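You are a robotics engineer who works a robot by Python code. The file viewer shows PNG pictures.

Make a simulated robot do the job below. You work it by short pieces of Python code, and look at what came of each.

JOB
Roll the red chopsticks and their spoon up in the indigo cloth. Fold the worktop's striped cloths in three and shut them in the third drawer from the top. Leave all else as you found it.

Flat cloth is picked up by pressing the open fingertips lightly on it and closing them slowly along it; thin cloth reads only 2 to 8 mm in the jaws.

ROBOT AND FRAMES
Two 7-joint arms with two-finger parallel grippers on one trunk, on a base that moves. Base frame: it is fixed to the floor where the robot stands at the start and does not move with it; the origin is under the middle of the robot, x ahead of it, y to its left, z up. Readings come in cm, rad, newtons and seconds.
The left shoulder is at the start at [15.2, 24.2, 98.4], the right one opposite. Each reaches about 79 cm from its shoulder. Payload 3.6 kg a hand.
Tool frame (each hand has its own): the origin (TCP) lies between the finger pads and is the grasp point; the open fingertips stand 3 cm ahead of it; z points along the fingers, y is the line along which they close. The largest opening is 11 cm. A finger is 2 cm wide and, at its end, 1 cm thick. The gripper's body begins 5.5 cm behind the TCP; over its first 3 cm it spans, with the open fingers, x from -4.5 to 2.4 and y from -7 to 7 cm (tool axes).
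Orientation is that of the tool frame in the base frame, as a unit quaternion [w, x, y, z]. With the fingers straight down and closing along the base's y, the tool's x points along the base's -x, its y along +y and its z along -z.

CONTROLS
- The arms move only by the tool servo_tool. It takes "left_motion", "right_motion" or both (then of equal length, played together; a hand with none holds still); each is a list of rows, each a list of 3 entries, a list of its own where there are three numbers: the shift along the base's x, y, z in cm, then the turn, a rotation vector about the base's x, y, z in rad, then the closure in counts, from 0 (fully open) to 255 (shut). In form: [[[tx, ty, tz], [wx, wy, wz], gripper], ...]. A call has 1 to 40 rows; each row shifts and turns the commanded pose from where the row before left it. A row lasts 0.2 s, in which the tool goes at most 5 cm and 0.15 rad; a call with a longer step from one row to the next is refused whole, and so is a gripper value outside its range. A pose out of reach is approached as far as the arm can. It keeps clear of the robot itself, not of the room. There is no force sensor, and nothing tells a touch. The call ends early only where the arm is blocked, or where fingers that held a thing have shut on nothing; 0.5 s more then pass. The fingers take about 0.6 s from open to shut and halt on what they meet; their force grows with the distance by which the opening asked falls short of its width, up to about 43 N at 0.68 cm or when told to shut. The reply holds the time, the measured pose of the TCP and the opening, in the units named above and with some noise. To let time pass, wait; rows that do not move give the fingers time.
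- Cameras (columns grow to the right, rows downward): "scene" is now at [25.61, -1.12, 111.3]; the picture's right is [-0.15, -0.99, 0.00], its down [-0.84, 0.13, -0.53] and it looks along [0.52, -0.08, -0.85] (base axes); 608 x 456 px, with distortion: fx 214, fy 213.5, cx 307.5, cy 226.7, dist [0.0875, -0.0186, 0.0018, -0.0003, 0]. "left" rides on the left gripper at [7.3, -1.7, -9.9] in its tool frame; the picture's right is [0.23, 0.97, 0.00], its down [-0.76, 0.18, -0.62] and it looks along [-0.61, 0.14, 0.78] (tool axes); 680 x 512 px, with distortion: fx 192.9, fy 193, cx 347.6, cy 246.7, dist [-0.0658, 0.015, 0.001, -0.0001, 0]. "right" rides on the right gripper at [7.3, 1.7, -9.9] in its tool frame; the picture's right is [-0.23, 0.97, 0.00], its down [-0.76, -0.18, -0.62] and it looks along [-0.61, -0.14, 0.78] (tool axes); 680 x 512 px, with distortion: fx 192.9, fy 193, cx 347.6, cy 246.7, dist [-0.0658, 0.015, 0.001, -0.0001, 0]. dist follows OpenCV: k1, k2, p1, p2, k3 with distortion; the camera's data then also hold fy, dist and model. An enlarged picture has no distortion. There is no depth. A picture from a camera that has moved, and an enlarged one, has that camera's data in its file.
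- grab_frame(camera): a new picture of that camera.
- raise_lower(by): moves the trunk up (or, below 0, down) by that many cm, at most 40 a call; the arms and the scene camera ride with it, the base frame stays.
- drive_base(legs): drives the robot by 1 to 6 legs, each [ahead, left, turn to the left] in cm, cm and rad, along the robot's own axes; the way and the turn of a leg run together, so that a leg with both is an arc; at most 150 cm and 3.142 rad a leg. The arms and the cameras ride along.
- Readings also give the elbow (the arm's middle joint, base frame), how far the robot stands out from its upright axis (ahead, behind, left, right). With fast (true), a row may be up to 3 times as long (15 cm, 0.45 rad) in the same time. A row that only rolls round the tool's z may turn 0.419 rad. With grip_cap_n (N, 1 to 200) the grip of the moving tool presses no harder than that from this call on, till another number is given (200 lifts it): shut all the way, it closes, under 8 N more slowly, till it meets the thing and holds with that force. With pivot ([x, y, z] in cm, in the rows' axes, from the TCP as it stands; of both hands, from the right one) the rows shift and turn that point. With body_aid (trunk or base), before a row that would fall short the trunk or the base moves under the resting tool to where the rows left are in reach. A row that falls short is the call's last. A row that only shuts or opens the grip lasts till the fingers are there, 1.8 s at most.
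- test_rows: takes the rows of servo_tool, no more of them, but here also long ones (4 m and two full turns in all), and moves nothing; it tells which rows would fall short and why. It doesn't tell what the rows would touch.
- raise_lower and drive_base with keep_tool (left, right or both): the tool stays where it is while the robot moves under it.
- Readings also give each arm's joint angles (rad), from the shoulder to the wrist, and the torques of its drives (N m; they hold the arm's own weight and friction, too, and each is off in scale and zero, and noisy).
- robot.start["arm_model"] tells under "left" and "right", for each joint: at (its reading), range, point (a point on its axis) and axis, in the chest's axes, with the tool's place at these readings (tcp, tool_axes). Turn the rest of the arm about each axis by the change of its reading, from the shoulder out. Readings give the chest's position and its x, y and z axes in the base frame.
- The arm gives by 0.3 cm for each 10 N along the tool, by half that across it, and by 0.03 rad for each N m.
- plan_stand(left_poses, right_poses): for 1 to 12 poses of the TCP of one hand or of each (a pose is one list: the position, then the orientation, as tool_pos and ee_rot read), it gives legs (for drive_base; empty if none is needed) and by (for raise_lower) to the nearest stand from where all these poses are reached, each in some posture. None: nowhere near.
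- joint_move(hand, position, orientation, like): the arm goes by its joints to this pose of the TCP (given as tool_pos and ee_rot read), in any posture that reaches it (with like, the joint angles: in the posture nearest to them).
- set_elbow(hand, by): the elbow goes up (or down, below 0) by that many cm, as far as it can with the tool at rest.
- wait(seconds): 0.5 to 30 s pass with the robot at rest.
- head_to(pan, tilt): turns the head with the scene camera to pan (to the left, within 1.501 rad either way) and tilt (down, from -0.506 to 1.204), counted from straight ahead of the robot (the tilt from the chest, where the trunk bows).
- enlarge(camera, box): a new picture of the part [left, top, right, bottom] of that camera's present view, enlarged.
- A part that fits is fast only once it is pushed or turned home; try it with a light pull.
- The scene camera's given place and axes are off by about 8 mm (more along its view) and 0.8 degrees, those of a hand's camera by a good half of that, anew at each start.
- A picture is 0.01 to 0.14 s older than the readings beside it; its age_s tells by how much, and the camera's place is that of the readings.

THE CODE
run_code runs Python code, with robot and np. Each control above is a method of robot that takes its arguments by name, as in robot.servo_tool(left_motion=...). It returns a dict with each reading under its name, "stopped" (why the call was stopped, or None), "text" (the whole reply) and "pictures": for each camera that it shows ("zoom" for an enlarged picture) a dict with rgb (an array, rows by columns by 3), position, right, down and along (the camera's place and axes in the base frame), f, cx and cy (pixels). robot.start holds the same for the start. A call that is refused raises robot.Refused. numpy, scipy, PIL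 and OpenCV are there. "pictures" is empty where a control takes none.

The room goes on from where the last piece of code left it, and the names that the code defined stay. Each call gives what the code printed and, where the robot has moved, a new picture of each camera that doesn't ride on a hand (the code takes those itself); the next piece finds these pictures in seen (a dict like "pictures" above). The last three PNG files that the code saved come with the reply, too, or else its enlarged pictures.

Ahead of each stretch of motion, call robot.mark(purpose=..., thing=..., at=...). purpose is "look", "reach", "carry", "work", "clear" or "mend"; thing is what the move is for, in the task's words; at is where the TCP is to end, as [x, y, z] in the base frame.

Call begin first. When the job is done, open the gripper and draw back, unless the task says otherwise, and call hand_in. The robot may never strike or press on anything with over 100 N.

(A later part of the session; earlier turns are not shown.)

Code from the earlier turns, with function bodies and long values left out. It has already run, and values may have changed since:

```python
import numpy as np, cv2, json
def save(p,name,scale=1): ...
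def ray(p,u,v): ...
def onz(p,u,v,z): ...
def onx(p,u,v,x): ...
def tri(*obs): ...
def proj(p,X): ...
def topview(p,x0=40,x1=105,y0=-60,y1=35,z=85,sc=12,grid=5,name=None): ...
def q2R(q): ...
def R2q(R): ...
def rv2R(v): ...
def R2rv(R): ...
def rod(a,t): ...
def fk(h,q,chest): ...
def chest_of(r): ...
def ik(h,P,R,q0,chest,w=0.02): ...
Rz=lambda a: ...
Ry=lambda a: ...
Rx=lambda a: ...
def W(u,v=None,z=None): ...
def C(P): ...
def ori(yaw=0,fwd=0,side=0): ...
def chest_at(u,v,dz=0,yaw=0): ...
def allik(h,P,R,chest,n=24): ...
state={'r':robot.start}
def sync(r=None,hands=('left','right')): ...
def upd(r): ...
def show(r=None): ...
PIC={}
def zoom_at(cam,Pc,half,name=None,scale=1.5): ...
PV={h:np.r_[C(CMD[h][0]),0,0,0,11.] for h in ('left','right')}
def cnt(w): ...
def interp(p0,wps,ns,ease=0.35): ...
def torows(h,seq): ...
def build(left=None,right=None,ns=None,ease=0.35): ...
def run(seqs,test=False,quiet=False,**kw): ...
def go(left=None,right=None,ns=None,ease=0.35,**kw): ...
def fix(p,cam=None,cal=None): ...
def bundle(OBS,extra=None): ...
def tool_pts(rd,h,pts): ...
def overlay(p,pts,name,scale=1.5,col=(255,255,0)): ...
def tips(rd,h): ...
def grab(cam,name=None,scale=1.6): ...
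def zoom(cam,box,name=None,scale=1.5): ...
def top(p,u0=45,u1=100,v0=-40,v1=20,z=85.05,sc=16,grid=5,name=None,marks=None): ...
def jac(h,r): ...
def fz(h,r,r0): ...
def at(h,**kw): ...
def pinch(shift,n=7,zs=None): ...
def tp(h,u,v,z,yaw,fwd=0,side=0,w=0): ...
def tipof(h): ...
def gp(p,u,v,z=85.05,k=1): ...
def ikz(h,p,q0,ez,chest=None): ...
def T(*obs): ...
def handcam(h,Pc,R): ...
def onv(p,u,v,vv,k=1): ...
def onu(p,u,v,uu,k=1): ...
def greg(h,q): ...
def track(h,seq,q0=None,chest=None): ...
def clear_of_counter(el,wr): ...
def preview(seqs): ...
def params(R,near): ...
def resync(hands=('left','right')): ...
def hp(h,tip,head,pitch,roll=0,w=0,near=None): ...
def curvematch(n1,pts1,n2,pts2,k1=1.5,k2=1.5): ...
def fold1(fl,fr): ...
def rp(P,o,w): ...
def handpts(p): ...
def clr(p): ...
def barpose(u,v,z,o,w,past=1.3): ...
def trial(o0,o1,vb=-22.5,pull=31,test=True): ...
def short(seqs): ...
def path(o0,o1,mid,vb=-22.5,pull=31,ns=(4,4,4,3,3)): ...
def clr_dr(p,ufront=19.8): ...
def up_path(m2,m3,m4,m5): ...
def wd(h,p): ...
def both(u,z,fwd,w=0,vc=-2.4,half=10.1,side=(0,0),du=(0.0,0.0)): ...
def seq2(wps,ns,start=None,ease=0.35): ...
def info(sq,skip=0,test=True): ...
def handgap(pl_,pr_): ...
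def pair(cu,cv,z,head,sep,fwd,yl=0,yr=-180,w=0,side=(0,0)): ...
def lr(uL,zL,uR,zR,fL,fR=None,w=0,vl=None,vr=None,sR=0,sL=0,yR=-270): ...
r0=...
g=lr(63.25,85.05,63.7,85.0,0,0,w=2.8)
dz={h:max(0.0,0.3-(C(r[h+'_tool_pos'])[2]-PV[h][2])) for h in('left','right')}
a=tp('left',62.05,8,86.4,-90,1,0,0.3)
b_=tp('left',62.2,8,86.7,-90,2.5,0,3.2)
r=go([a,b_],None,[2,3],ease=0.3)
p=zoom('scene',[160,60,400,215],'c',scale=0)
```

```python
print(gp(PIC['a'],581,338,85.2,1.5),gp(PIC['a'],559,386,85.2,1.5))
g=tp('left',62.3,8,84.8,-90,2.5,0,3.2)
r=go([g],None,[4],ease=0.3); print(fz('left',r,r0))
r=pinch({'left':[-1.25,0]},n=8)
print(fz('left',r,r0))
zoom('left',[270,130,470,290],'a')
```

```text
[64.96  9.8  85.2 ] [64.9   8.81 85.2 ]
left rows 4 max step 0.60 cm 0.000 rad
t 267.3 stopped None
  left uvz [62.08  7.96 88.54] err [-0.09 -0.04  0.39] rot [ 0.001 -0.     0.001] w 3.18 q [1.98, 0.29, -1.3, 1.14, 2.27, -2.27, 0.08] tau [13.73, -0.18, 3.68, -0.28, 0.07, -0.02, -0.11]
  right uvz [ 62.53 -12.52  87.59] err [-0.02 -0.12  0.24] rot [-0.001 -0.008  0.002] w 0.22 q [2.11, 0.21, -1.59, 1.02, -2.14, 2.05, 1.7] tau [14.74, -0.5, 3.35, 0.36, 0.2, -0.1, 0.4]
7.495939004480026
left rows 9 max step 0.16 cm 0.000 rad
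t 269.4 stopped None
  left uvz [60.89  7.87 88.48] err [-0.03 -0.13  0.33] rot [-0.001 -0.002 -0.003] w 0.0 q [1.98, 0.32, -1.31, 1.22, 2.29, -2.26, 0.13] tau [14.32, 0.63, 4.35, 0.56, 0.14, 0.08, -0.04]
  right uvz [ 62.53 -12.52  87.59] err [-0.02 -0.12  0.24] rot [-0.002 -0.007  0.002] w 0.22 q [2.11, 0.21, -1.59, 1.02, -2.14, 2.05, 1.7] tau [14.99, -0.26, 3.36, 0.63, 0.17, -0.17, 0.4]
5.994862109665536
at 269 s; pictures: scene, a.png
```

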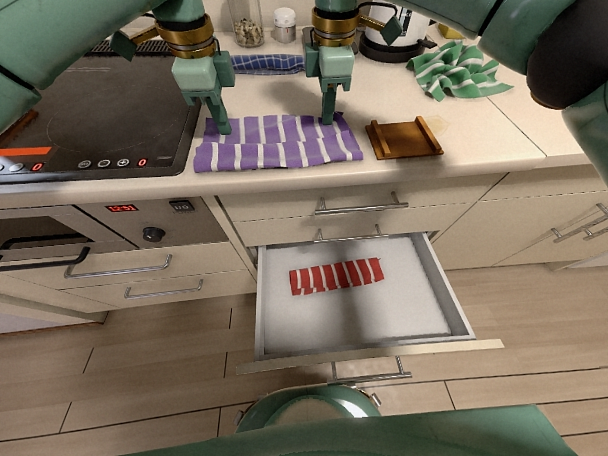

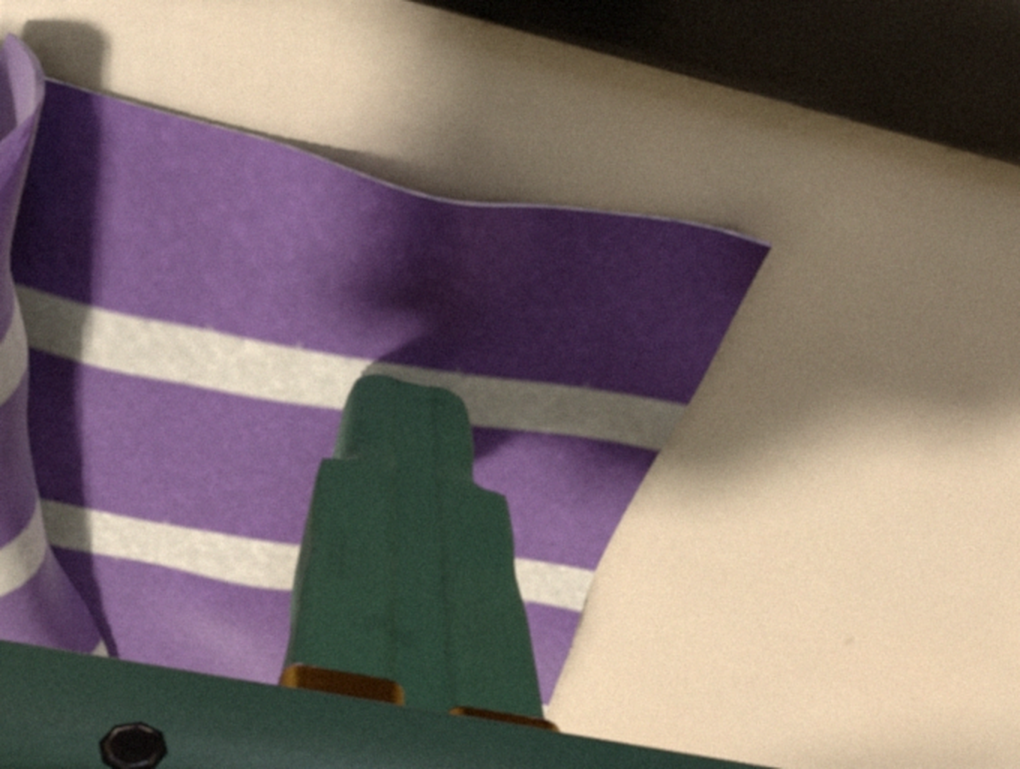

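```python
robot.mark(purpose='mend',thing='purple striped cloth (far edge)',at=W([62.3,8,88.1]).tolist())
a=tp('left',61.1,8,86.0,-90,2,0,0.5); b_=tp('left',62.2,8,86.3,-90,0.8,0,3.5); g=tp('left',62.3,8,84.68,-90,0.6,0,3.5)
r=go([a,b_,g],None,[2,4,4],ease=0.3); print(fz('left',r,r0))
zoom('left',[290,160,430,270],'a0')
p0=PV['left'].copy(); p1=p0.copy(); p1[0]-=0.5; p1[6]=2.3
r=run({'left':np.array([p0+(p1-p0)*t for t in(1/3,2/3,1)])}); print(fz('left',r,r0))
zoom('left',[290,160,430,270],'a')
```

```text
left rows 10 max step 0.61 cm 0.006 rad
t 271.6 stopped None
  left uvz [62.17  7.87 88.47] err [-0.1  -0.13  0.44] rot [-0.    -0.008 -0.003] w 3.48 q [1.99, 0.27, -1.31, 1.09, 2.3, -2.29, 0.07] tau [12.68, 0.05, 3.41, -0.11, 0.02, 0.06, -0.02]
  right uvz [ 62.52 -12.52  87.59] err [-0.03 -0.12  0.24] rot [-0.002 -0.007  0.002] w 0.22 q [2.11, 0.21, -1.59, 1.02, -2.14, 2.05, 1.7] tau [15.16, -0.51, 3.56, 0.33, 0.14, -0.14, 0.44]
9.33450083672183
left rows 3 max step 0.17 cm 0.000 rad
t 272.4 stopped None
  left uvz [61.82  7.9  88.45] err [ 0.06 -0.1   0.42] rot [-0.001 -0.006 -0.003] w 2.18 q [1.99, 0.28, -1.31, 1.12, 2.31, -2.28, 0.08] tau [12.77, 0.43, 2.73, 0.38, 0.27, -0.01, 0.02]
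  right uvz [ 62.52 -12.52  87.59] err [-0.03 -0.12  0.24] rot [-0.002 -0.007  0.002] w 0.22 q [2.11, 0.21, -1.59, 1.02, -2.14, 2.05, 1.7] tau [15.15, -0.32, 3.27, 0.54, 0.18, -0.04, 0.39]
9.677842861483237
at 272 s; pictures: scene, a0.png, a.png
```

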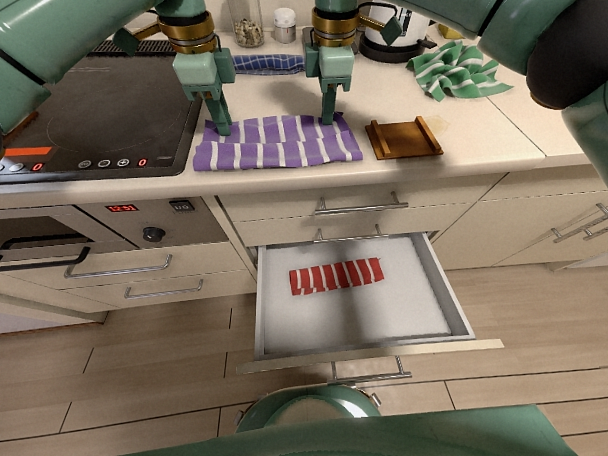

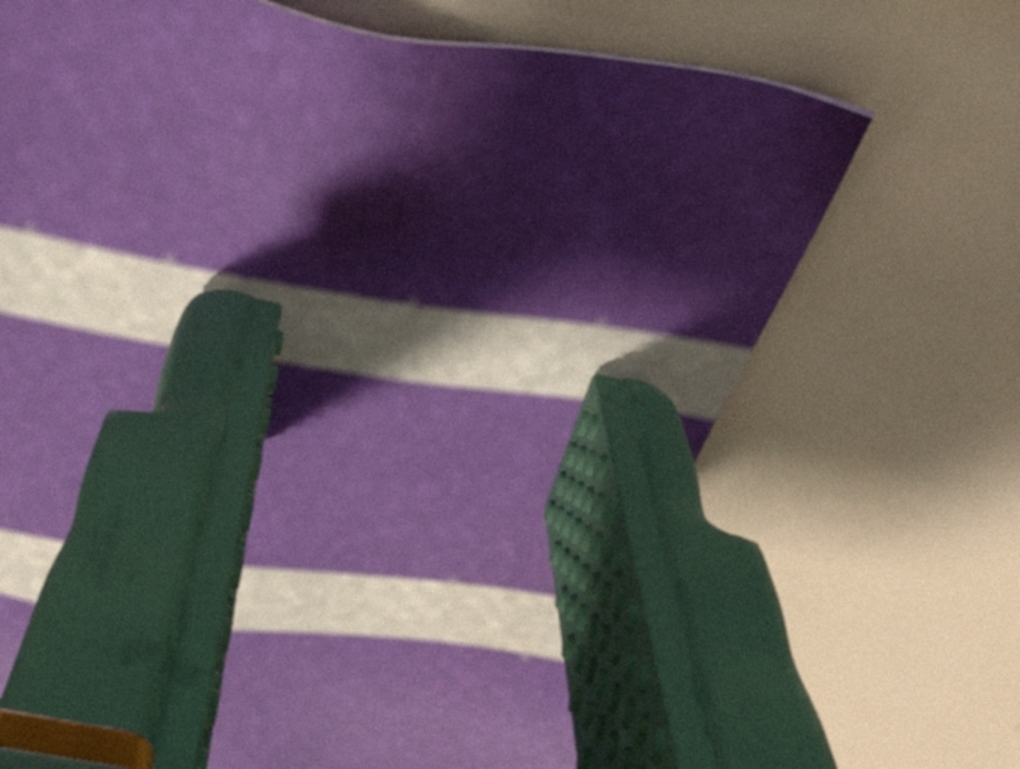

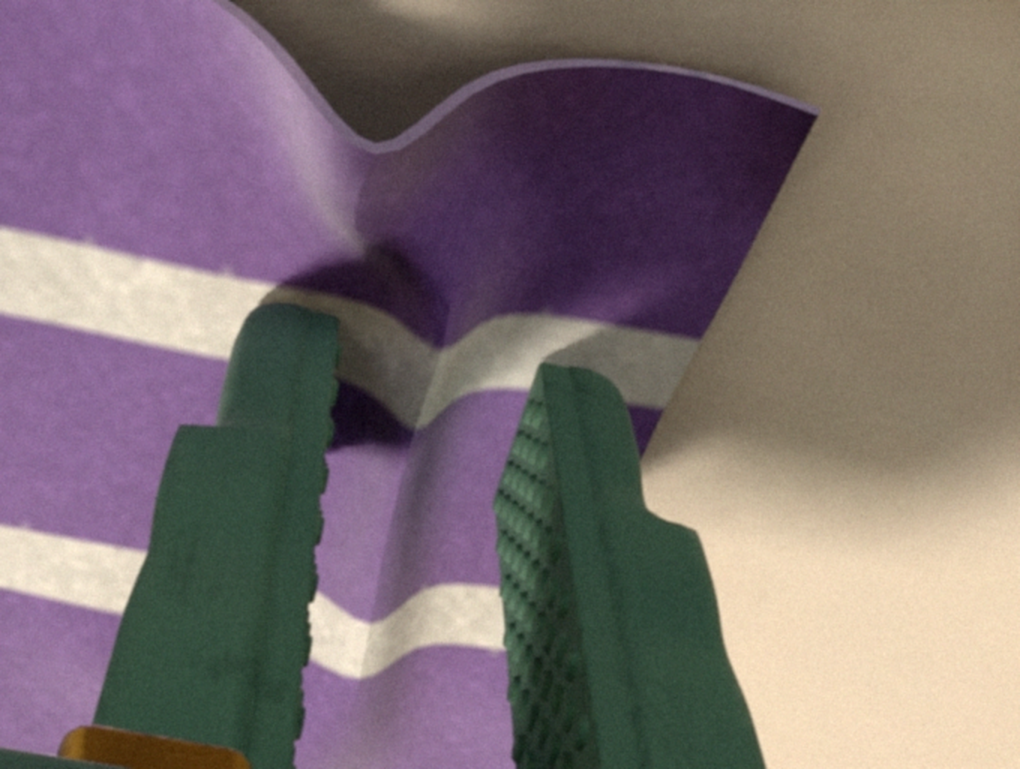

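```python
r=pinch({'left':[-0.9,0]},n=5,zs={'left':PV['left'][2]+0.1})
if r['left_gripper_width']>0.08:
    vL,vR=7.9,-12.5
    f2=[lr(60.2,87.0,61.5,87.2,9),lr(57.4,88.5,58.2,89.0,32,30),lr(53.6,87.4,53.6,87.4,57,53,sR=3)]
    sq=seq2(f2,[3,4,5],ease=0.3)
    if info(sq):
        robot.mark(purpose='work',thing='purple striped cloth (second fold)',at=W(f2[-1][1][:3]).tolist())
        r=run(sq)
        zoom('left',[270,130,470,290],'a'); zoom('right',[230,130,430,290],'b'); p=zoom('scene',[160,60,400,215],'c',scale=0); _=top(p,u0=44,u1=66,v0=-24,v1=18,z=85.8,sc=22,name='ptop')
```

```text
left rows 6 max step 0.21 cm 0.000 rad
t 273.7 stopped None
  left uvz [60.87  7.93 88.47] err [-0.   -0.07  0.34] rot [-0.004 -0.009 -0.003] w 0.22 q [1.99, 0.31, -1.32, 1.19, 2.32, -2.28, 0.12] tau [13.6, 0.87, 3.99, 0.79, 0.23, -0.02, -0.01]
  right uvz [ 62.52 -12.52  87.59] err [-0.03 -0.12  0.24] rot [-0.002 -0.007  0.002] w 0.22 q [2.11, 0.21, -1.59, 1.02, -2.14, 2.05, 1.7] tau [14.92, -0.27, 3.41, 0.57, 0.15, -0.17, 0.43]
left clr [37.7 11.7 24.6  0.7  3.7 40.6] wd 28.3 step 1.2 0.112
right clr [37.7 11.7 24.5  0.   3.  39.9] wd 29.8 step 1.5 0.100
left q_end [ 1.82  0.63 -1.4   2.36  1.35 -2.21  0.74] elbow_end [36. 37. 96.] min clear 14.8 j5 range 1.35 2.30 j7 0.13 0.74 err 0.00 0.000
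right q_end [ 2.33  0.54 -1.88  2.3  -2.86  1.73  2.91] elbow_end [ 36. -42. 108.] min clear 18.6 j5 range -2.86 -2.15 j7 1.74 2.91 err 0.00 0.000
every row is in reach
left rows 12 max step 1.25 cm 0.112 rad
right rows 12 max step 1.45 cm 0.100 rad
t 276.7 stopped None
  left uvz [51.03  7.85 89.4 ] err [-0.05 -0.05  0.02] rot [ 0.002  0.003 -0.003] w 0.22 q [1.84, 0.63, -1.41, 2.36, 1.35, -2.21, 0.75] tau [12.74, -0.05, 6.15, -0.09, -0.75, -0.54, -0.03]
  right uvz [ 51.22 -12.72  88.77] err [ 0.01 -0.06 -0.08] rot [-0.003  0.002  0.002] w 0.22 q [2.34, 0.54, -1.89, 2.31, -2.86, 1.72, 2.92] tau [11.71, -0.41, 5.31, -0.77, -0.66, -0.35, 0.33]
at 277 s; pictures: scene, a.png, b.png, ptop.png
```

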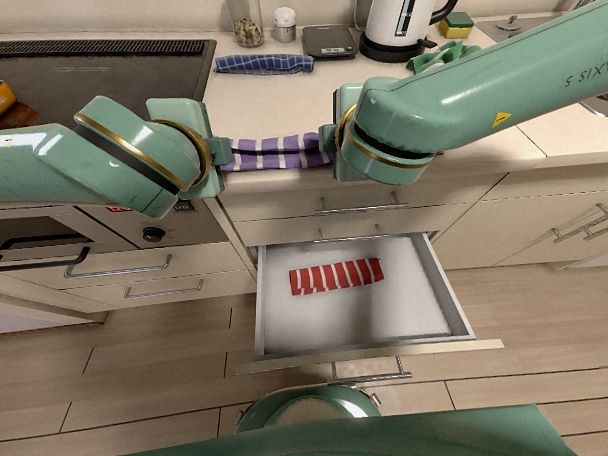

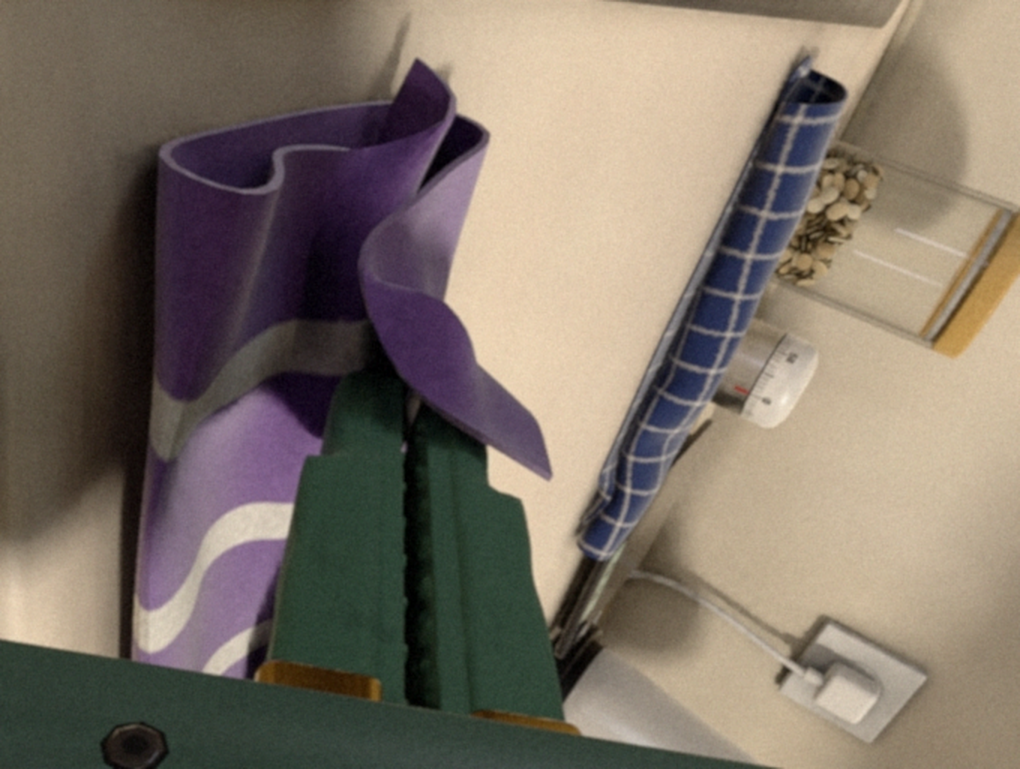

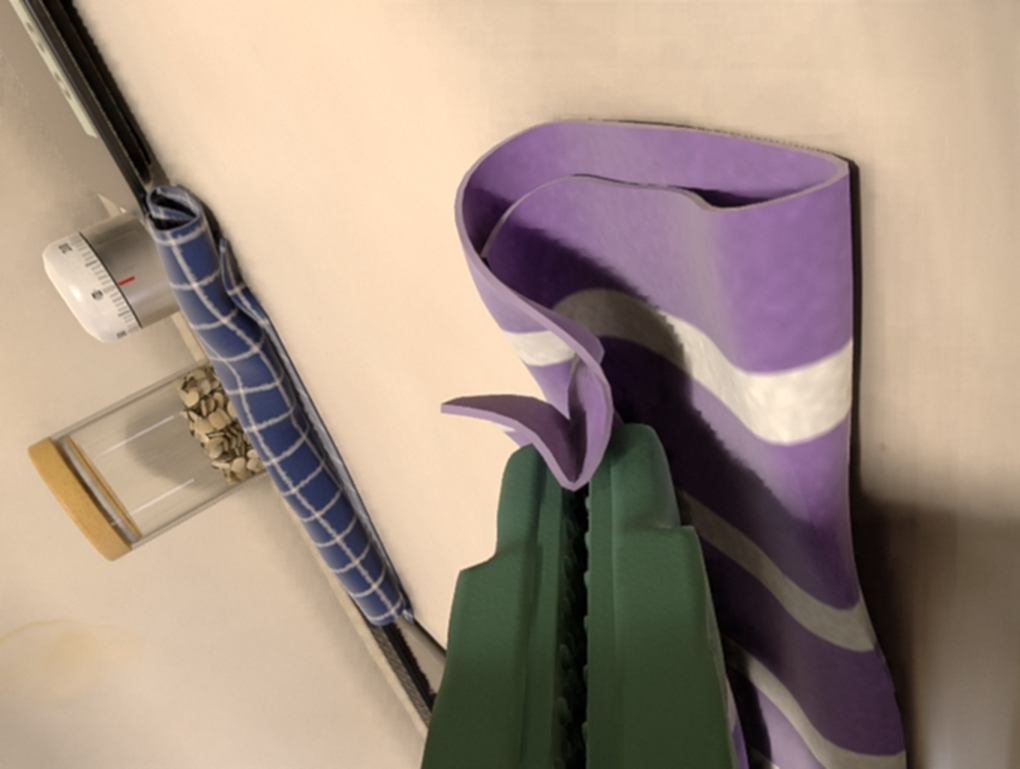

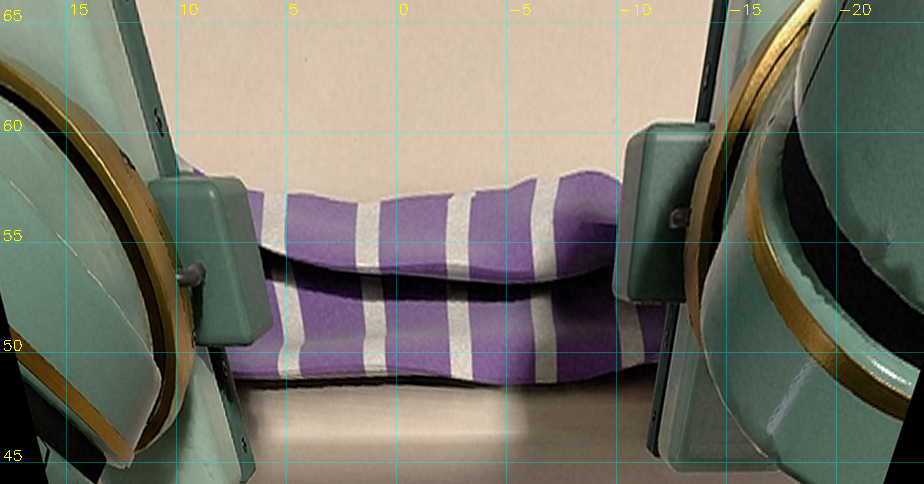

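```python
def opened(h,w):
    p=PV[h].copy(); y=C(ori(*p[3:6])[:,1]); y=y*np.sign(y[2]); p[:3]+=y*(w-0.25)/2; p[6]=w; return p
robot.mark(purpose='clear',thing='purple striped cloth',at=W(opened('right',4)[:3]).tolist())
sq=build([opened('left',4.8)],[opened('right',4.0)],[4],ease=0.8)
if info(sq):
    r=run(sq)
    zoom('left',[270,130,470,290],'a'); zoom('right',[230,130,430,290],'b'); zoom('scene',[200,110,360,200],'c')
```

```text
left clr [38.2 12.  25.   1.8  4.8 41.7] wd 28.6 step 0.6 0.000
right clr [38.1 11.9 24.8  1.1  4.1 41. ] wd 30.1 step 0.5 0.000
left q_end [ 1.88  0.63 -1.37  2.31  1.38 -2.17  0.69] elbow_end [37. 36. 97.] min clear 15.2 j5 range 1.36 1.38 j7 0.69 0.74 err 0.00 0.000
right q_end [ 2.35  0.55 -1.86  2.26 -2.8   1.69  2.88] elbow_end [ 36. -42. 109.] min clear 18.7 j5 range -2.84 -2.80 j7 2.88 2.91 err 0.00 0.000
every row is in reach
left rows 4 max step 0.61 cm 0.000 rad
right rows 4 max step 0.50 cm 0.000 rad
t 277.9 stopped None
  left uvz [52.29  7.82 91.3 ] err [-0.04 -0.08  0.01] rot [ 0.002  0.003 -0.003] w 4.82 q [1.88, 0.62, -1.37, 2.32, 1.39, -2.18, 0.7] tau [12.37, 0.52, 5.99, -0.19, -0.8, -0.32, -0.08]
  right uvz [ 52.33 -12.7   90.34] err [-0.01 -0.04 -0.01] rot [-0.004 -0.     0.002] w 4.02 q [2.35, 0.55, -1.85, 2.26, -2.81, 1.7, 2.87] tau [12.17, -0.27, 5.18, -0.68, -0.74, -0.46, 0.38]
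at 278 s; pictures: scene, a.png, b.png, c.png
```

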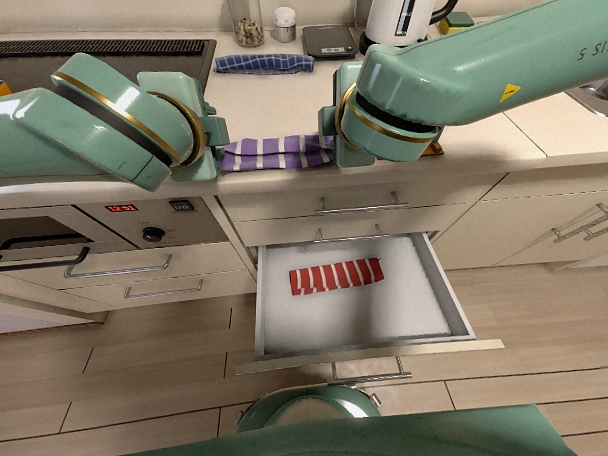

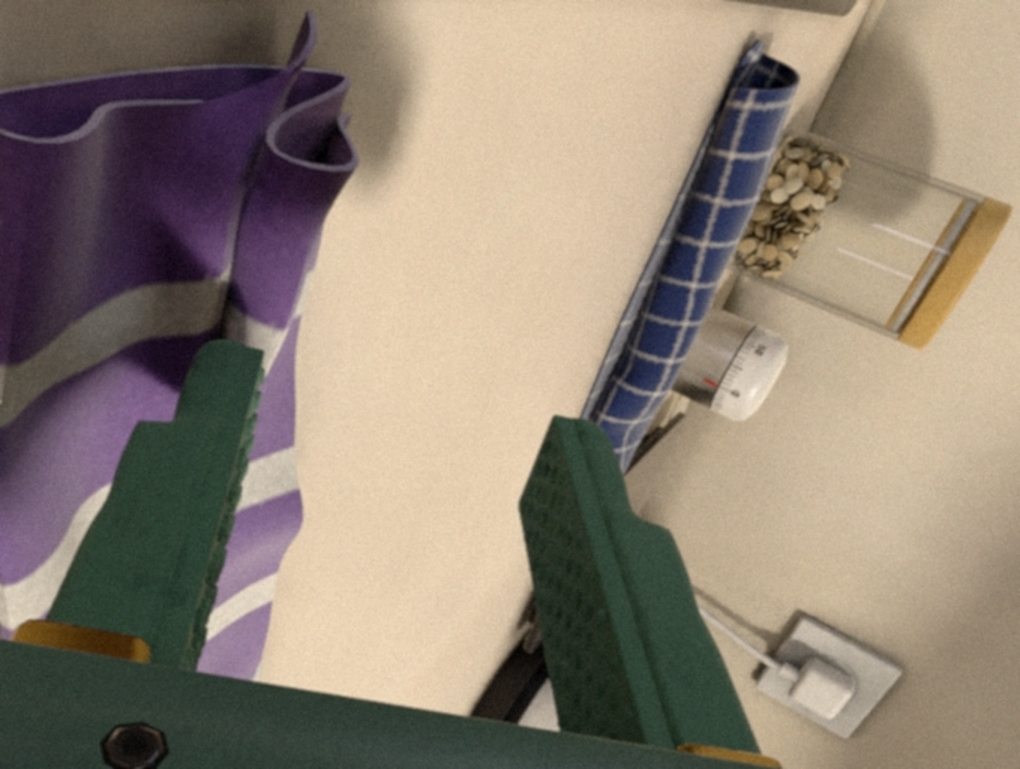

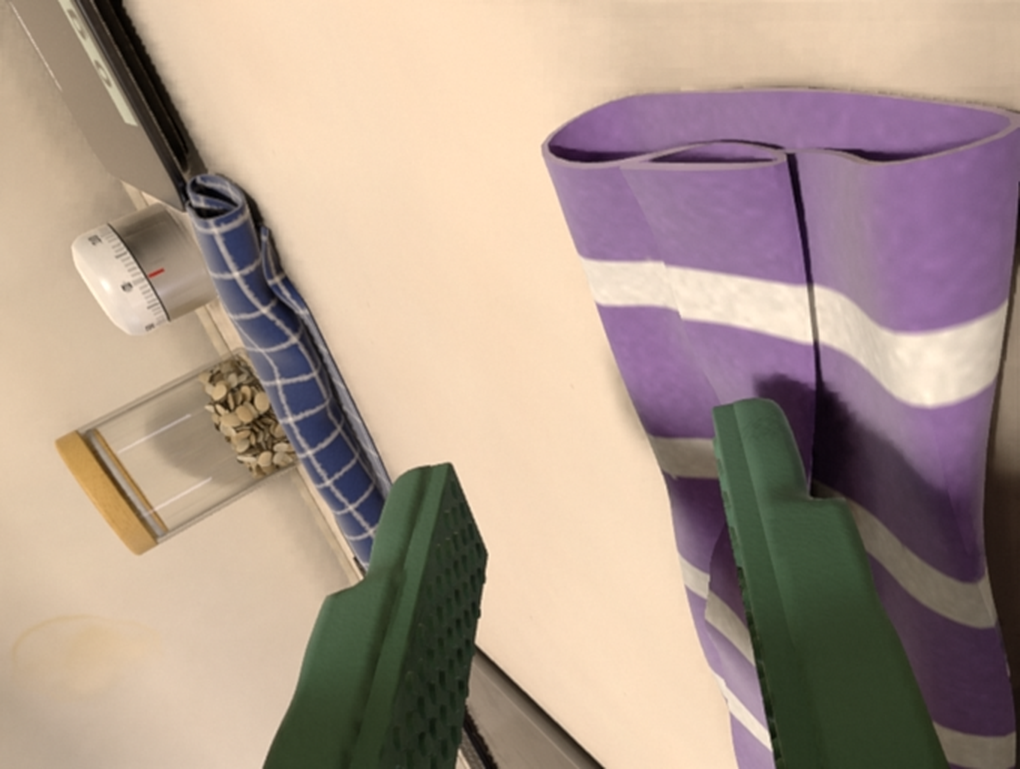

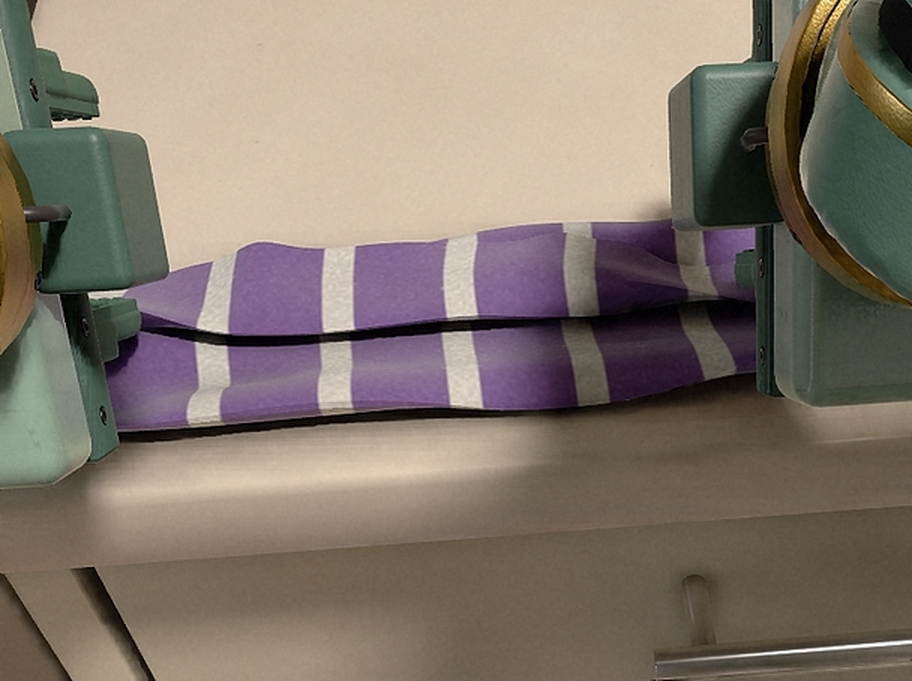

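```python
robot.mark(purpose='mend',thing='purple striped cloth (hem folded back)',at=W([55,-12.5,92]).tolist())
hv=lr(55.0,89.8,55.6,89.8,14,14,w=3.8)
sq=seq2([hv],[7],ease=0.2)
if info(sq):
    r=run(sq)
    zoom('left',[300,110,450,260],'a'); zoom('right',[260,130,420,280],'b'); p=zoom('scene',[180,110,380,200],'c')
```

```text
left clr [40.4 13.3 25.6  1.9  4.9 41.8] wd 30.3 step 0.5 0.149
right clr [40.1 12.7 24.9  1.2  4.2 41.1] wd 31.8 step 0.6 0.136
left q_end [ 2.08  0.5  -1.33  1.71  2.28 -2.21  0.4 ] elbow_end [ 38.  33. 103.] min clear 16.0 j5 range 1.45 2.28 j7 0.40 0.67 err 0.00 0.000
right q_end [ 2.33  0.44 -1.69  1.66 -2.02  1.82  2.21] elbow_end [ 37. -38. 109.] min clear 19.5 j5 range -2.73 -2.02 j7 2.21 2.83 err 0.00 0.000
every row is in reach
left rows 7 max step 0.52 cm 0.149 rad
right rows 7 max step 0.64 cm 0.136 rad
t 279.8 stopped None
  left uvz [54.22  7.77 93.1 ] err [-0.05 -0.13  0.04] rot [ 0.003 -0.    -0.005] w 3.82 q [2.1, 0.5, -1.34, 1.72, 2.28, -2.2, 0.39] tau [14.44, 0.62, 6.56, -0.76, -0.38, 0.02, 0.03]
  right uvz [ 54.82 -12.56  92.34] err [-0.05 -0.06 -0.02] rot [ 0.005 -0.001  0.005] w 3.72 q [2.35, 0.44, -1.71, 1.67, -1.99, 1.79, 2.22] tau [14.51, -0.29, 5.73, -0.85, -0.23, -0.48, 0.41]
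at 280 s; pictures: scene, a.png, b.png, c.png
```

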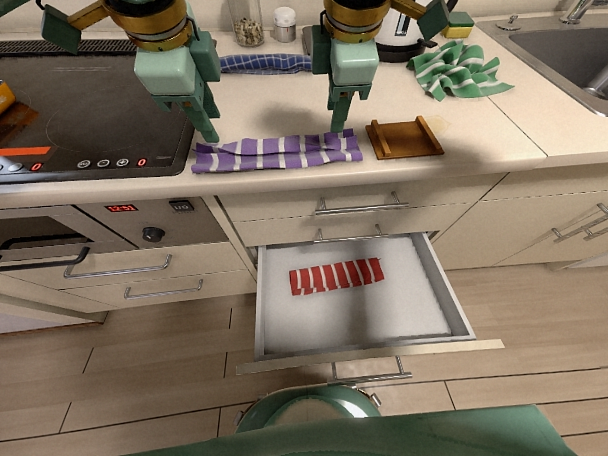

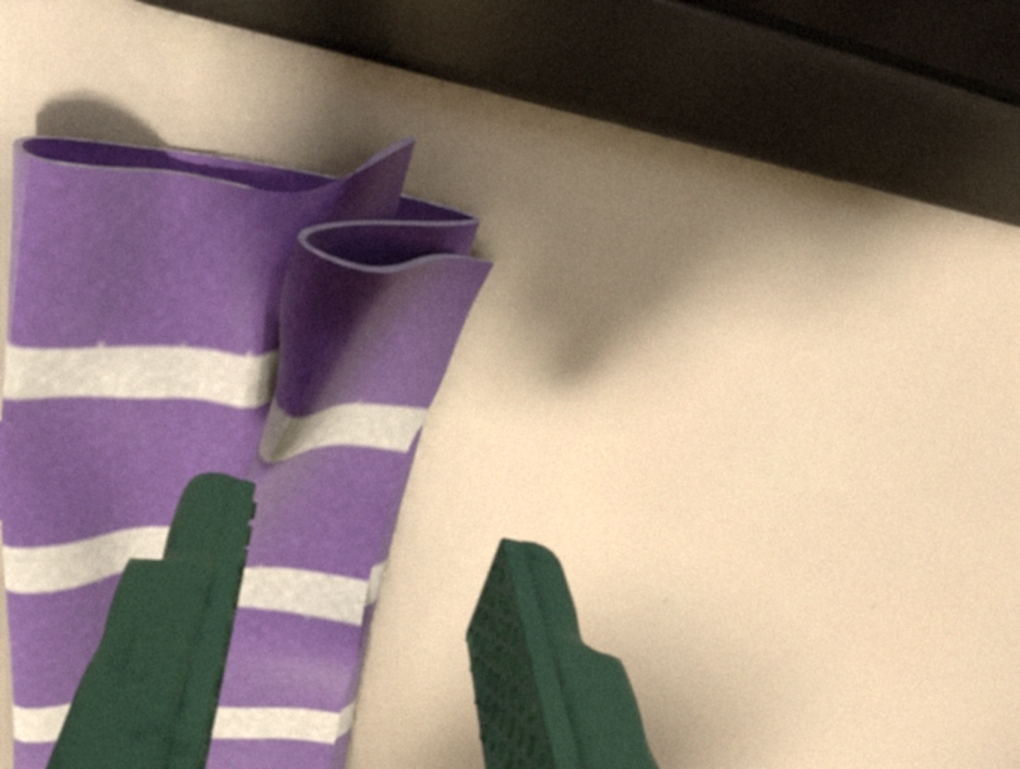

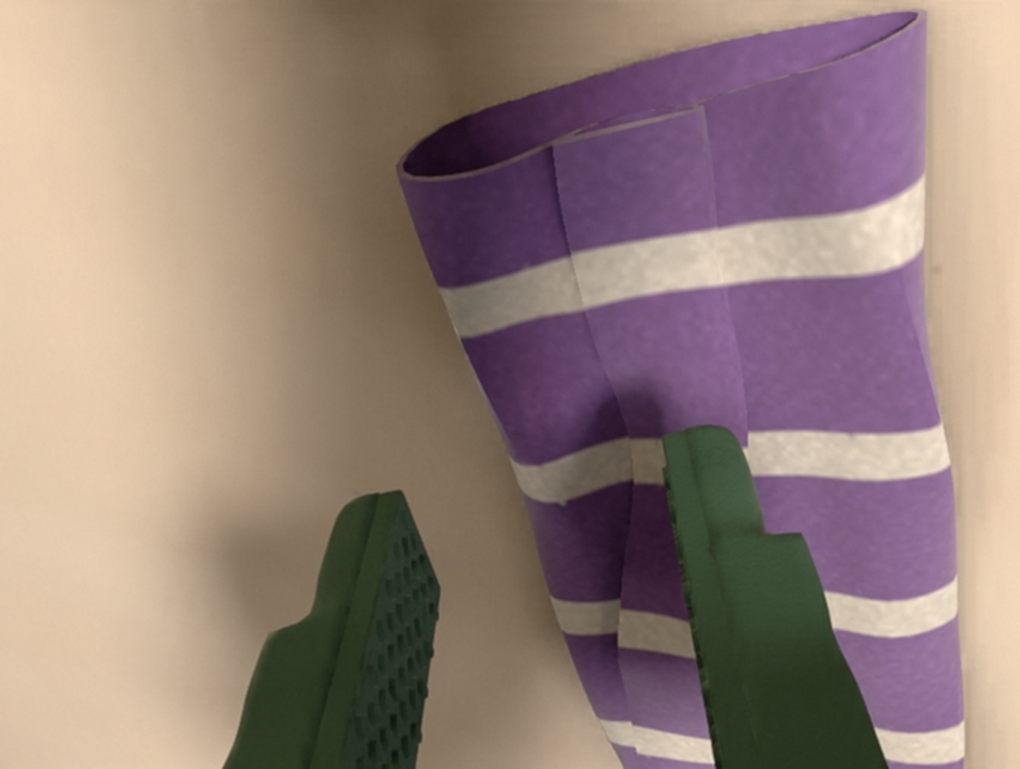

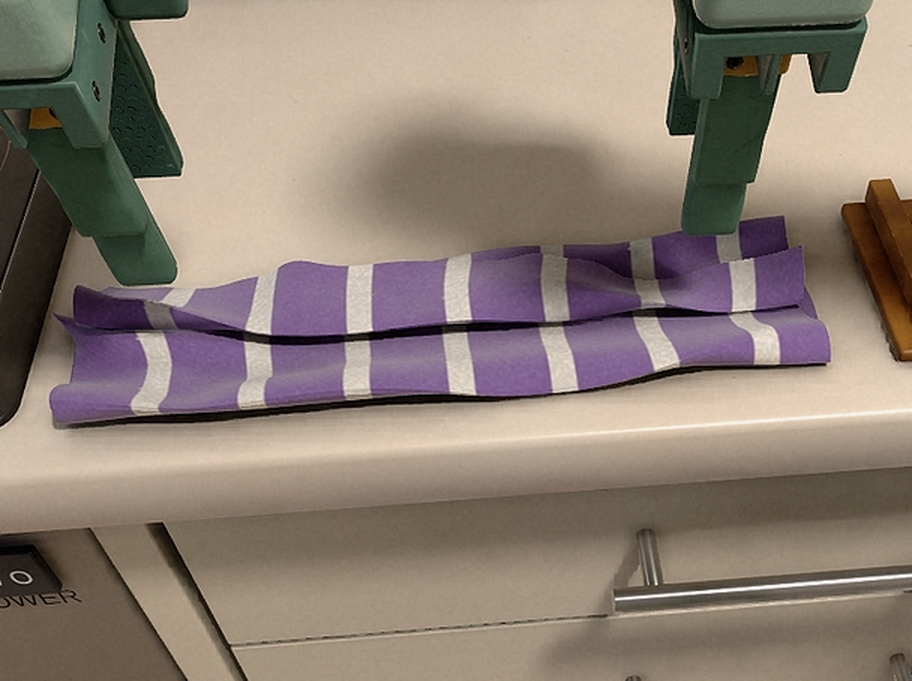

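```python
pa,pb,pc=PIC['a'],PIC['b'],PIC['c']
print('L crease',gp(pa,14,145,85.7,1.5),gp(pa,6,370,85.7,1.5),gp(pa,1,570,85.7,1.5),'return',gp(pa,262,440,86.2,1.5))
print('R crease',gp(pb,926,15,85.7,1.5),gp(pb,925,215,85.7,1.5),gp(pb,945,450,85.7,1.5),'return',gp(pb,718,255,86,1.5),gp(pb,748,440,86,1.5))
print('scene crease',[gp(pc,*x,85.5,1.5)[:2].tolist() for x in[(55,420),(145,414),(250,409),(355,398),(460,396),(565,392),(668,368),(768,364),(830,362)]])
# hypothetical second fold in the drawer, front left
vL,vR=0.3,-20.0
def trial2(sR,fl):
    wps=[lr(50.5,88,51.5,88,4,vl=7.9,vr=-12.5),lr(52,103,52,103,12,vl=7,vr=-13.3),lr(40,100,40,100,4,vl=5,vr=-15.3),lr(37,75,37,75,0,sR=sR+6,vl=2,vr=-18.3),lr(33.5,59.5,33.5,59.5,4,sR=sR),lr(25.5,52,25.5,52,0,sR=sR),lr(27.5,50,27.5,50,fl*.8,sR=sR),lr(29.5,46.8,29.5,46.8,fl,sR=sR)]
    sq=seq2(wps,[2,4,4,7,5,5,4,3]); info(sq,10)
trial2(0,-22); trial2(8,-22)
```

```text
L crease [49.3  12.06 85.7 ] [49.18  8.64 85.7 ] [49.09  4.65 85.7 ] return [53.61  8.14 86.2 ]
R crease [ 49.93 -17.39  85.7 ] [ 49.92 -14.76  85.7 ] [ 49.56 -10.62  85.7 ] return [ 52.97 -14.72  86.  ] [ 52.86 -11.31  86.  ]
scene crease [[49.19, 12.12], [49.2, 8.84], [49.1, 4.96], [49.33, 1.07], [49.06, -2.88], [48.91, -6.85], [49.86, -10.93], [49.72, -14.82], [49.61, -17.23]]
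left clr [1.6 3.7 4.8 3.3 5.7 1.7] wd 32.8 step 5.2 0.096
right clr [1.5 3.3 4.5 3.3 5.5 1. ] wd 27.8 step 5.1 0.096
left q_end [ 1.44  0.24 -2.    1.59  1.79 -1.32  0.21] elbow_end [36. 25. 82.] min clear 8.7 j5 range 1.30 2.86 j7 0.21 1.01 err 0.06 0.020
right q_end [ 1.42  0.59 -2.    1.76 -2.16  1.29  2.46] elbow_end [ 33. -43.  84.] min clear 9.5 j5 range -2.86 -1.70 j7 1.98 3.00 err 0.07 0.034
left hand would fall short: row 10 (row 10: joint 5 at its end (1 is at the shoulder); short by 2.6 cm and 0.035 rad; another posture of the arm reaches the last pose; with body_aid the robot looks for a place from which the rows are in reach)
right hand would fall short: row 26, 27 (row 26: joint 5, 7 at its end (1 is at the shoulder); short by 2.2 cm and 0.017 rad; another posture of the arm reaches the last pose; with body_aid the robot looks for a place from which the rows are in reach)
left clr [1.6 3.7 4.8 3.3 5.7 1.7] wd 32.8 step 5.2 0.096
right clr [1.5 3.1 4.5 3.  5.4 0.8] wd 27.3 step 5.1 0.096
left q_end [ 1.44  0.24 -2.    1.59  1.79 -1.32  0.21] elbow_end [36. 25. 82.] min clear 8.7 j5 range 1.30 2.86 j7 0.21 1.01 err 0.06 0.020
right q_end [ 1.44  0.67 -2.03  1.77 -2.04  1.1   2.43] elbow_end [ 32. -45.  85.] min clear 9.6 j5 range -2.86 -1.70 j7 1.98 3.00 err 0.06 0.027
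left hand would fall short: row 10 (row 10: joint 5 at its end (1 is at the shoulder); short by 2.6 cm and 0.035 rad; another posture of the arm reaches the last pose; with body_aid the robot looks for a place from which the rows are in reach)
right hand would fall short: row 26, 27 (row 26: joint 5, 7 at its end (1 is at the shoulder); short by 2.2 cm and 0.017 rad; another posture of the arm reaches the last pose; with body_aid the robot looks for a place from which the rows are in reach)
at 280 s; pictures: scene
```

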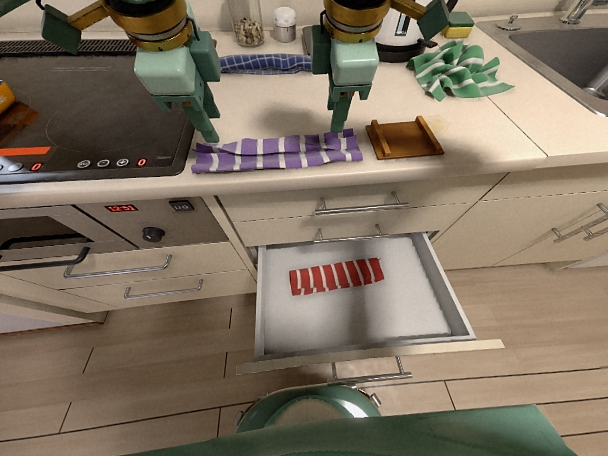

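```python
vL,vR=0.3,-20.0
def trial2(sR,f0,fl):
    wps=[lr(50.5,88,51.5,88,4,vl=7.9,vr=-12.5),lr(52,103,52,103,16,vl=7,vr=-13.3),lr(41,100,41,100,13,vl=6,vr=-14.3),lr(37,85,37,85,2,sR=sR*.5,vl=4,vr=-16.3),lr(35,72,35,72,f0*.6,sR=sR,vl=2,vr=-18.3),lr(32,59,32,59,f0,sR=sR),lr(27.5,55.5,27.5,55.5,f0-2,sR=sR),lr(25.3,52.6,25.3,52.6,f0-4,sR=sR),lr(27.5,50,27.5,50,fl*.9,sR=sR),lr(29.5,46.8,29.5,46.8,fl,sR=sR)]
    sq=seq2(wps,[2,4,4,4,4,4,3,3,4,3]); print('---',sR,f0,fl); info(sq,10)
trial2(0,-8,-22); trial2(8,-8,-22); trial2(5,-12,-24)
```

```text
--- 0 -8 -22
left clr [1.6 3.8 4.8 4.2 6.1 1.7] wd 32.0 step 5.1 0.095
right clr [1.4 3.6 4.5 4.1 6.1 1. ] wd 28.8 step 5.1 0.095
left q_end [ 1.22  0.3  -1.72  1.59  1.71 -1.6   0.26] elbow_end [32. 27. 78.] min clear 9.6 j5 range 1.55 2.76 j7 0.26 0.80 err 0.00 0.000
right q_end [ 1.44  0.59 -2.03  1.76 -2.14  1.27  2.47] elbow_end [ 33. -43.  84.] min clear 9.5 j5 range -2.53 -1.79 j7 2.05 2.86 err 0.00 0.000
every row is in reach
--- 8 -8 -22
left clr [1.6 3.8 4.8 4.2 6.1 1.7] wd 32.0 step 5.1 0.095
right clr [1.4 3.5 4.5 4.1 5.9 0.8] wd 27.9 step 5.1 0.095
left q_end [ 1.22  0.3  -1.72  1.59  1.71 -1.6   0.26] elbow_end [32. 27. 78.] min clear 9.6 j5 range 1.55 2.76 j7 0.26 0.80 err 0.00 0.000
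right q_end [ 1.4   0.68 -1.98  1.77 -2.07  1.14  2.41] elbow_end [ 31. -45.  84.] min clear 9.6 j5 range -2.51 -1.78 j7 2.05 2.79 err 0.00 0.000
every row is in reach
--- 5 -12 -24
left clr [1.7 3.  4.1 3.6 5.3 1.6] wd 32.2 step 5.1 0.095
right clr [1.4 2.9 3.7 3.5 5.2 0.9] wd 28.7 step 5.1 0.095
left q_end [ 1.22  0.29 -1.7   1.55  1.75 -1.62  0.23] elbow_end [32. 27. 78.] min clear 8.8 j5 range 1.63 2.76 j7 0.23 0.79 err 0.00 0.000
right q_end [ 1.41  0.64 -1.99  1.74 -2.06  1.21  2.39] elbow_end [ 32. -44.  84.] min clear 8.9 j5 range -2.40 -1.79 j7 2.05 2.74 err 0.00 0.000
every row is in reach
at 280 s; pictures: scene
```

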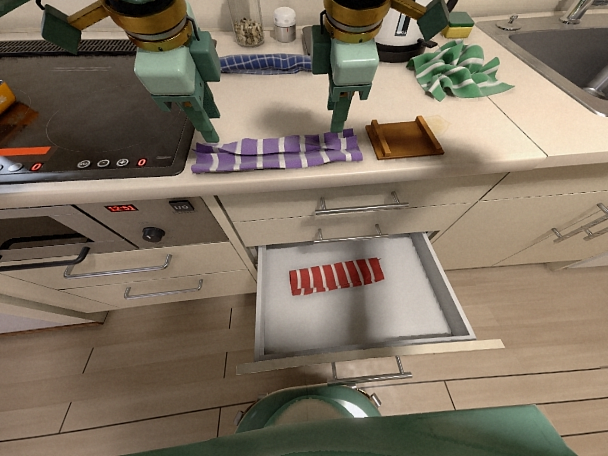

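```python
vL,vR=7.8,-12.6
r0=state['r']
m_=lr(50.5,88.0,50.8,88.0,6,w=3.0); g=lr(50.0,85.15,50.3,85.1,3,w=2.8)
sq=seq2([m_,g],[4,4],ease=0.25)
if info(sq):
    robot.mark(purpose='mend',thing='purple striped cloth (first crease)',at=W(g[1][:3]).tolist())
    r=run(sq); print(fz('left',r,r0),fz('right',r,r0))
    zoom('left',[290,140,460,280],'a'); zoom('right',[240,140,410,280],'b')
```

```text
left clr [39.8 10.1 23.2  0.4  3.5 40.3] wd 42.0 step 1.4 0.044
right clr [39.4  9.4 22.5  0.   2.7 39.5] wd 42.9 step 1.5 0.044
left q_end [ 2.05  0.54 -1.41  1.8   2.41 -2.17  0.45] elbow_end [ 38.  34. 102.] min clear 18.8 j5 range 2.31 2.43 j7 0.41 0.47 err 0.00 0.000
right q_end [ 2.27  0.47 -1.71  1.75 -1.92  1.83  2.26] elbow_end [ 38. -39. 107.] min clear 21.2 j5 range -1.98 -1.91 j7 2.23 2.26 err 0.00 0.000
every row is in reach
left rows 8 max step 1.42 cm 0.044 rad
right rows 8 max step 1.51 cm 0.044 rad
t 281.8 stopped None
  left uvz [49.8   7.71 88.55] err [-0.05 -0.09  0.05] rot [-0.    -0.003  0.001] w 2.84 q [2.05, 0.53, -1.4, 1.8, 2.41, -2.17, 0.46] tau [14.69, 0.64, 6.4, -0.93, -0.09, -0.02, -0.07]
  right uvz [ 50.08 -12.67  87.7 ] err [-0.06 -0.07 -0.05] rot [-0.    -0.006 -0.002] w 2.82 q [2.27, 0.47, -1.7, 1.77, -1.92, 1.83, 2.27] tau [14.14, -0.16, 5.94, -0.51, -0.04, -0.37, 0.42]
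-0.21241574576684516 0.39391705356027085
at 282 s; pictures: scene, a.png, b.png
```

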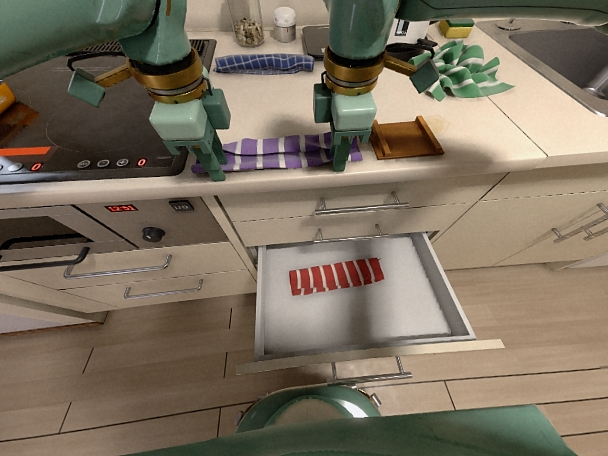

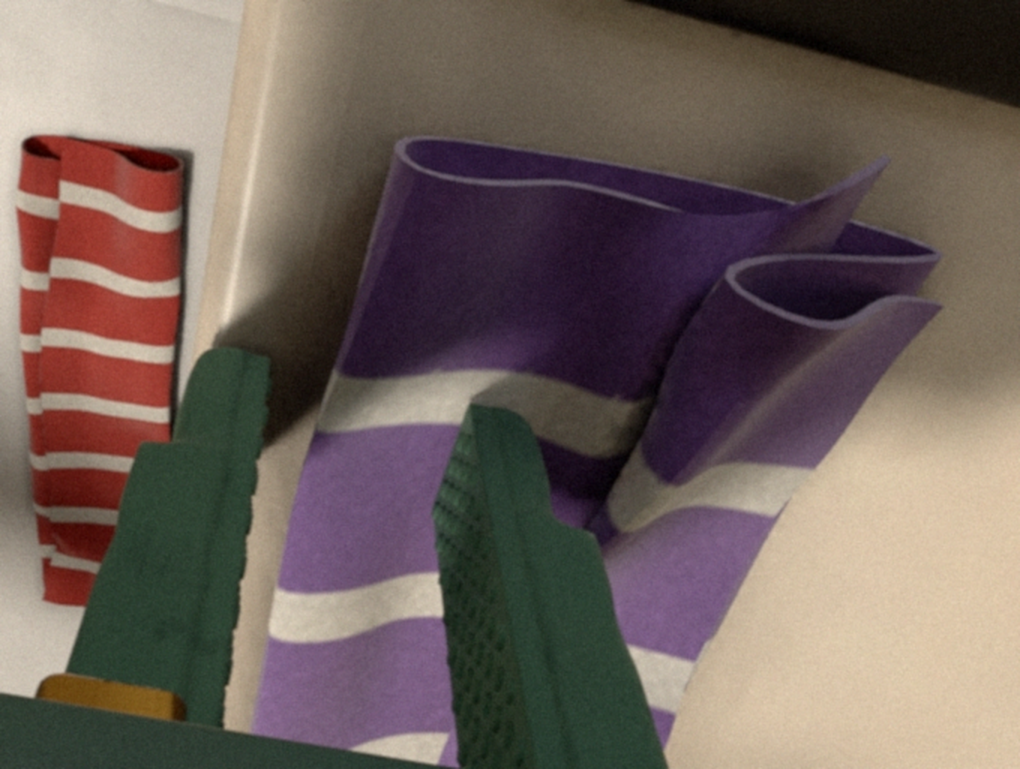

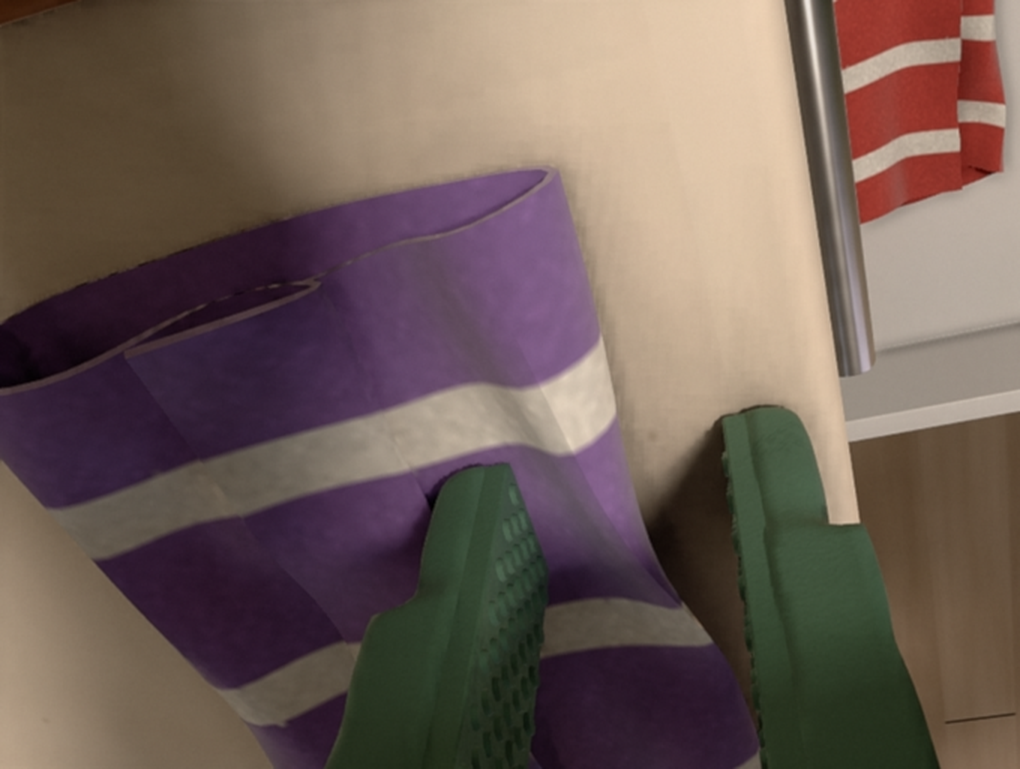

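```python
r=pinch({'left':[1.2,0],'right':[1.25,0]},n=7,zs={'left':PV['left'][2]-0.2,'right':PV['right'][2]-0.25})
print(fz('left',r,r0),fz('right',r,r0))
zoom('left',[290,140,460,280],'a0'); zoom('right',[240,140,410,280],'b0')
if min(r['left_gripper_width'],r['right_gripper_width'])>0.08:
    wps=[lr(52.5,91,52.7,91,7),lr(55.5,97,55.5,97,12),lr(54,103,54,103,18)]
    sq=seq2(wps,[4,4,4],ease=0.3)
    if info(sq):
        r=run(sq)
        grab('left','a'); grab('right','b'); zoom('scene',[130,20,430,200],'c')
```

```text
left rows 8 max step 0.26 cm 0.000 rad
right rows 8 max step 0.31 cm 0.000 rad
t 283.4 stopped None
  left uvz [50.89  7.66 88.44] err [-0.15 -0.14  0.14] rot [-0.002 -0.004  0.001] w 0.24 q [2.04, 0.52, -1.4, 1.75, 2.4, -2.18, 0.43] tau [13.02, -0.11, 5.33, -1.02, -0.24, -0.08, -0.07]
  right uvz [ 51.28 -12.67  87.69] err [-0.11 -0.07  0.19] rot [ 0.001 -0.002 -0.002] w 0.22 q [2.26, 0.45, -1.72, 1.71, -1.92, 1.83, 2.23] tau [12.56, -0.79, 3.84, -0.6, -0.21, -0.4, 0.36]
3.605439562285066 5.178293125628248
left clr [42.2 11.5 24.3  1.2  4.2 41.1] wd 43.2 step 1.9 0.032
right clr [41.9 10.9 23.6  0.4  3.4 40.3] wd 44.1 step 1.9 0.032
left q_end [ 2.4   0.45 -1.36  1.54  2.56 -2.34  0.42] elbow_end [ 36.  31. 112.] min clear 18.8 j5 range 2.41 2.56 j7 0.37 0.43 err 0.00 0.000
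right q_end [ 2.61  0.4  -1.67  1.52 -1.91  1.99  2.03] elbow_end [ 34. -37. 117.] min clear 21.9 j5 range -1.92 -1.90 j7 2.03 2.22 err 0.00 0.000
every row is in reach
left rows 12 max step 1.89 cm 0.032 rad
right rows 12 max step 1.89 cm 0.032 rad
t 286.3 stopped None
  left uvz [ 53.12   7.65 106.2 ] err [ 0.05 -0.15 -0.  ] rot [-0.004  0.005  0.001] w 0.22 q [2.41, 0.44, -1.36, 1.54, 2.57, -2.33, 0.42] tau [14.03, -0.29, 5.43, -2.64, -0.39, -0.09, -0.06]
  right uvz [ 53.01 -12.73 105.44] err [-0.06 -0.13 -0.06] rot [-0.003 -0.002  0.001] w 0.2 q [2.61, 0.4, -1.66, 1.54, -1.92, 2.0, 2.04] tau [13.89, 0.33, 5.08, -2.08, -0.34, -0.61, 0.39]
at 288 s; pictures: scene, a.png, b.png, c.png
```

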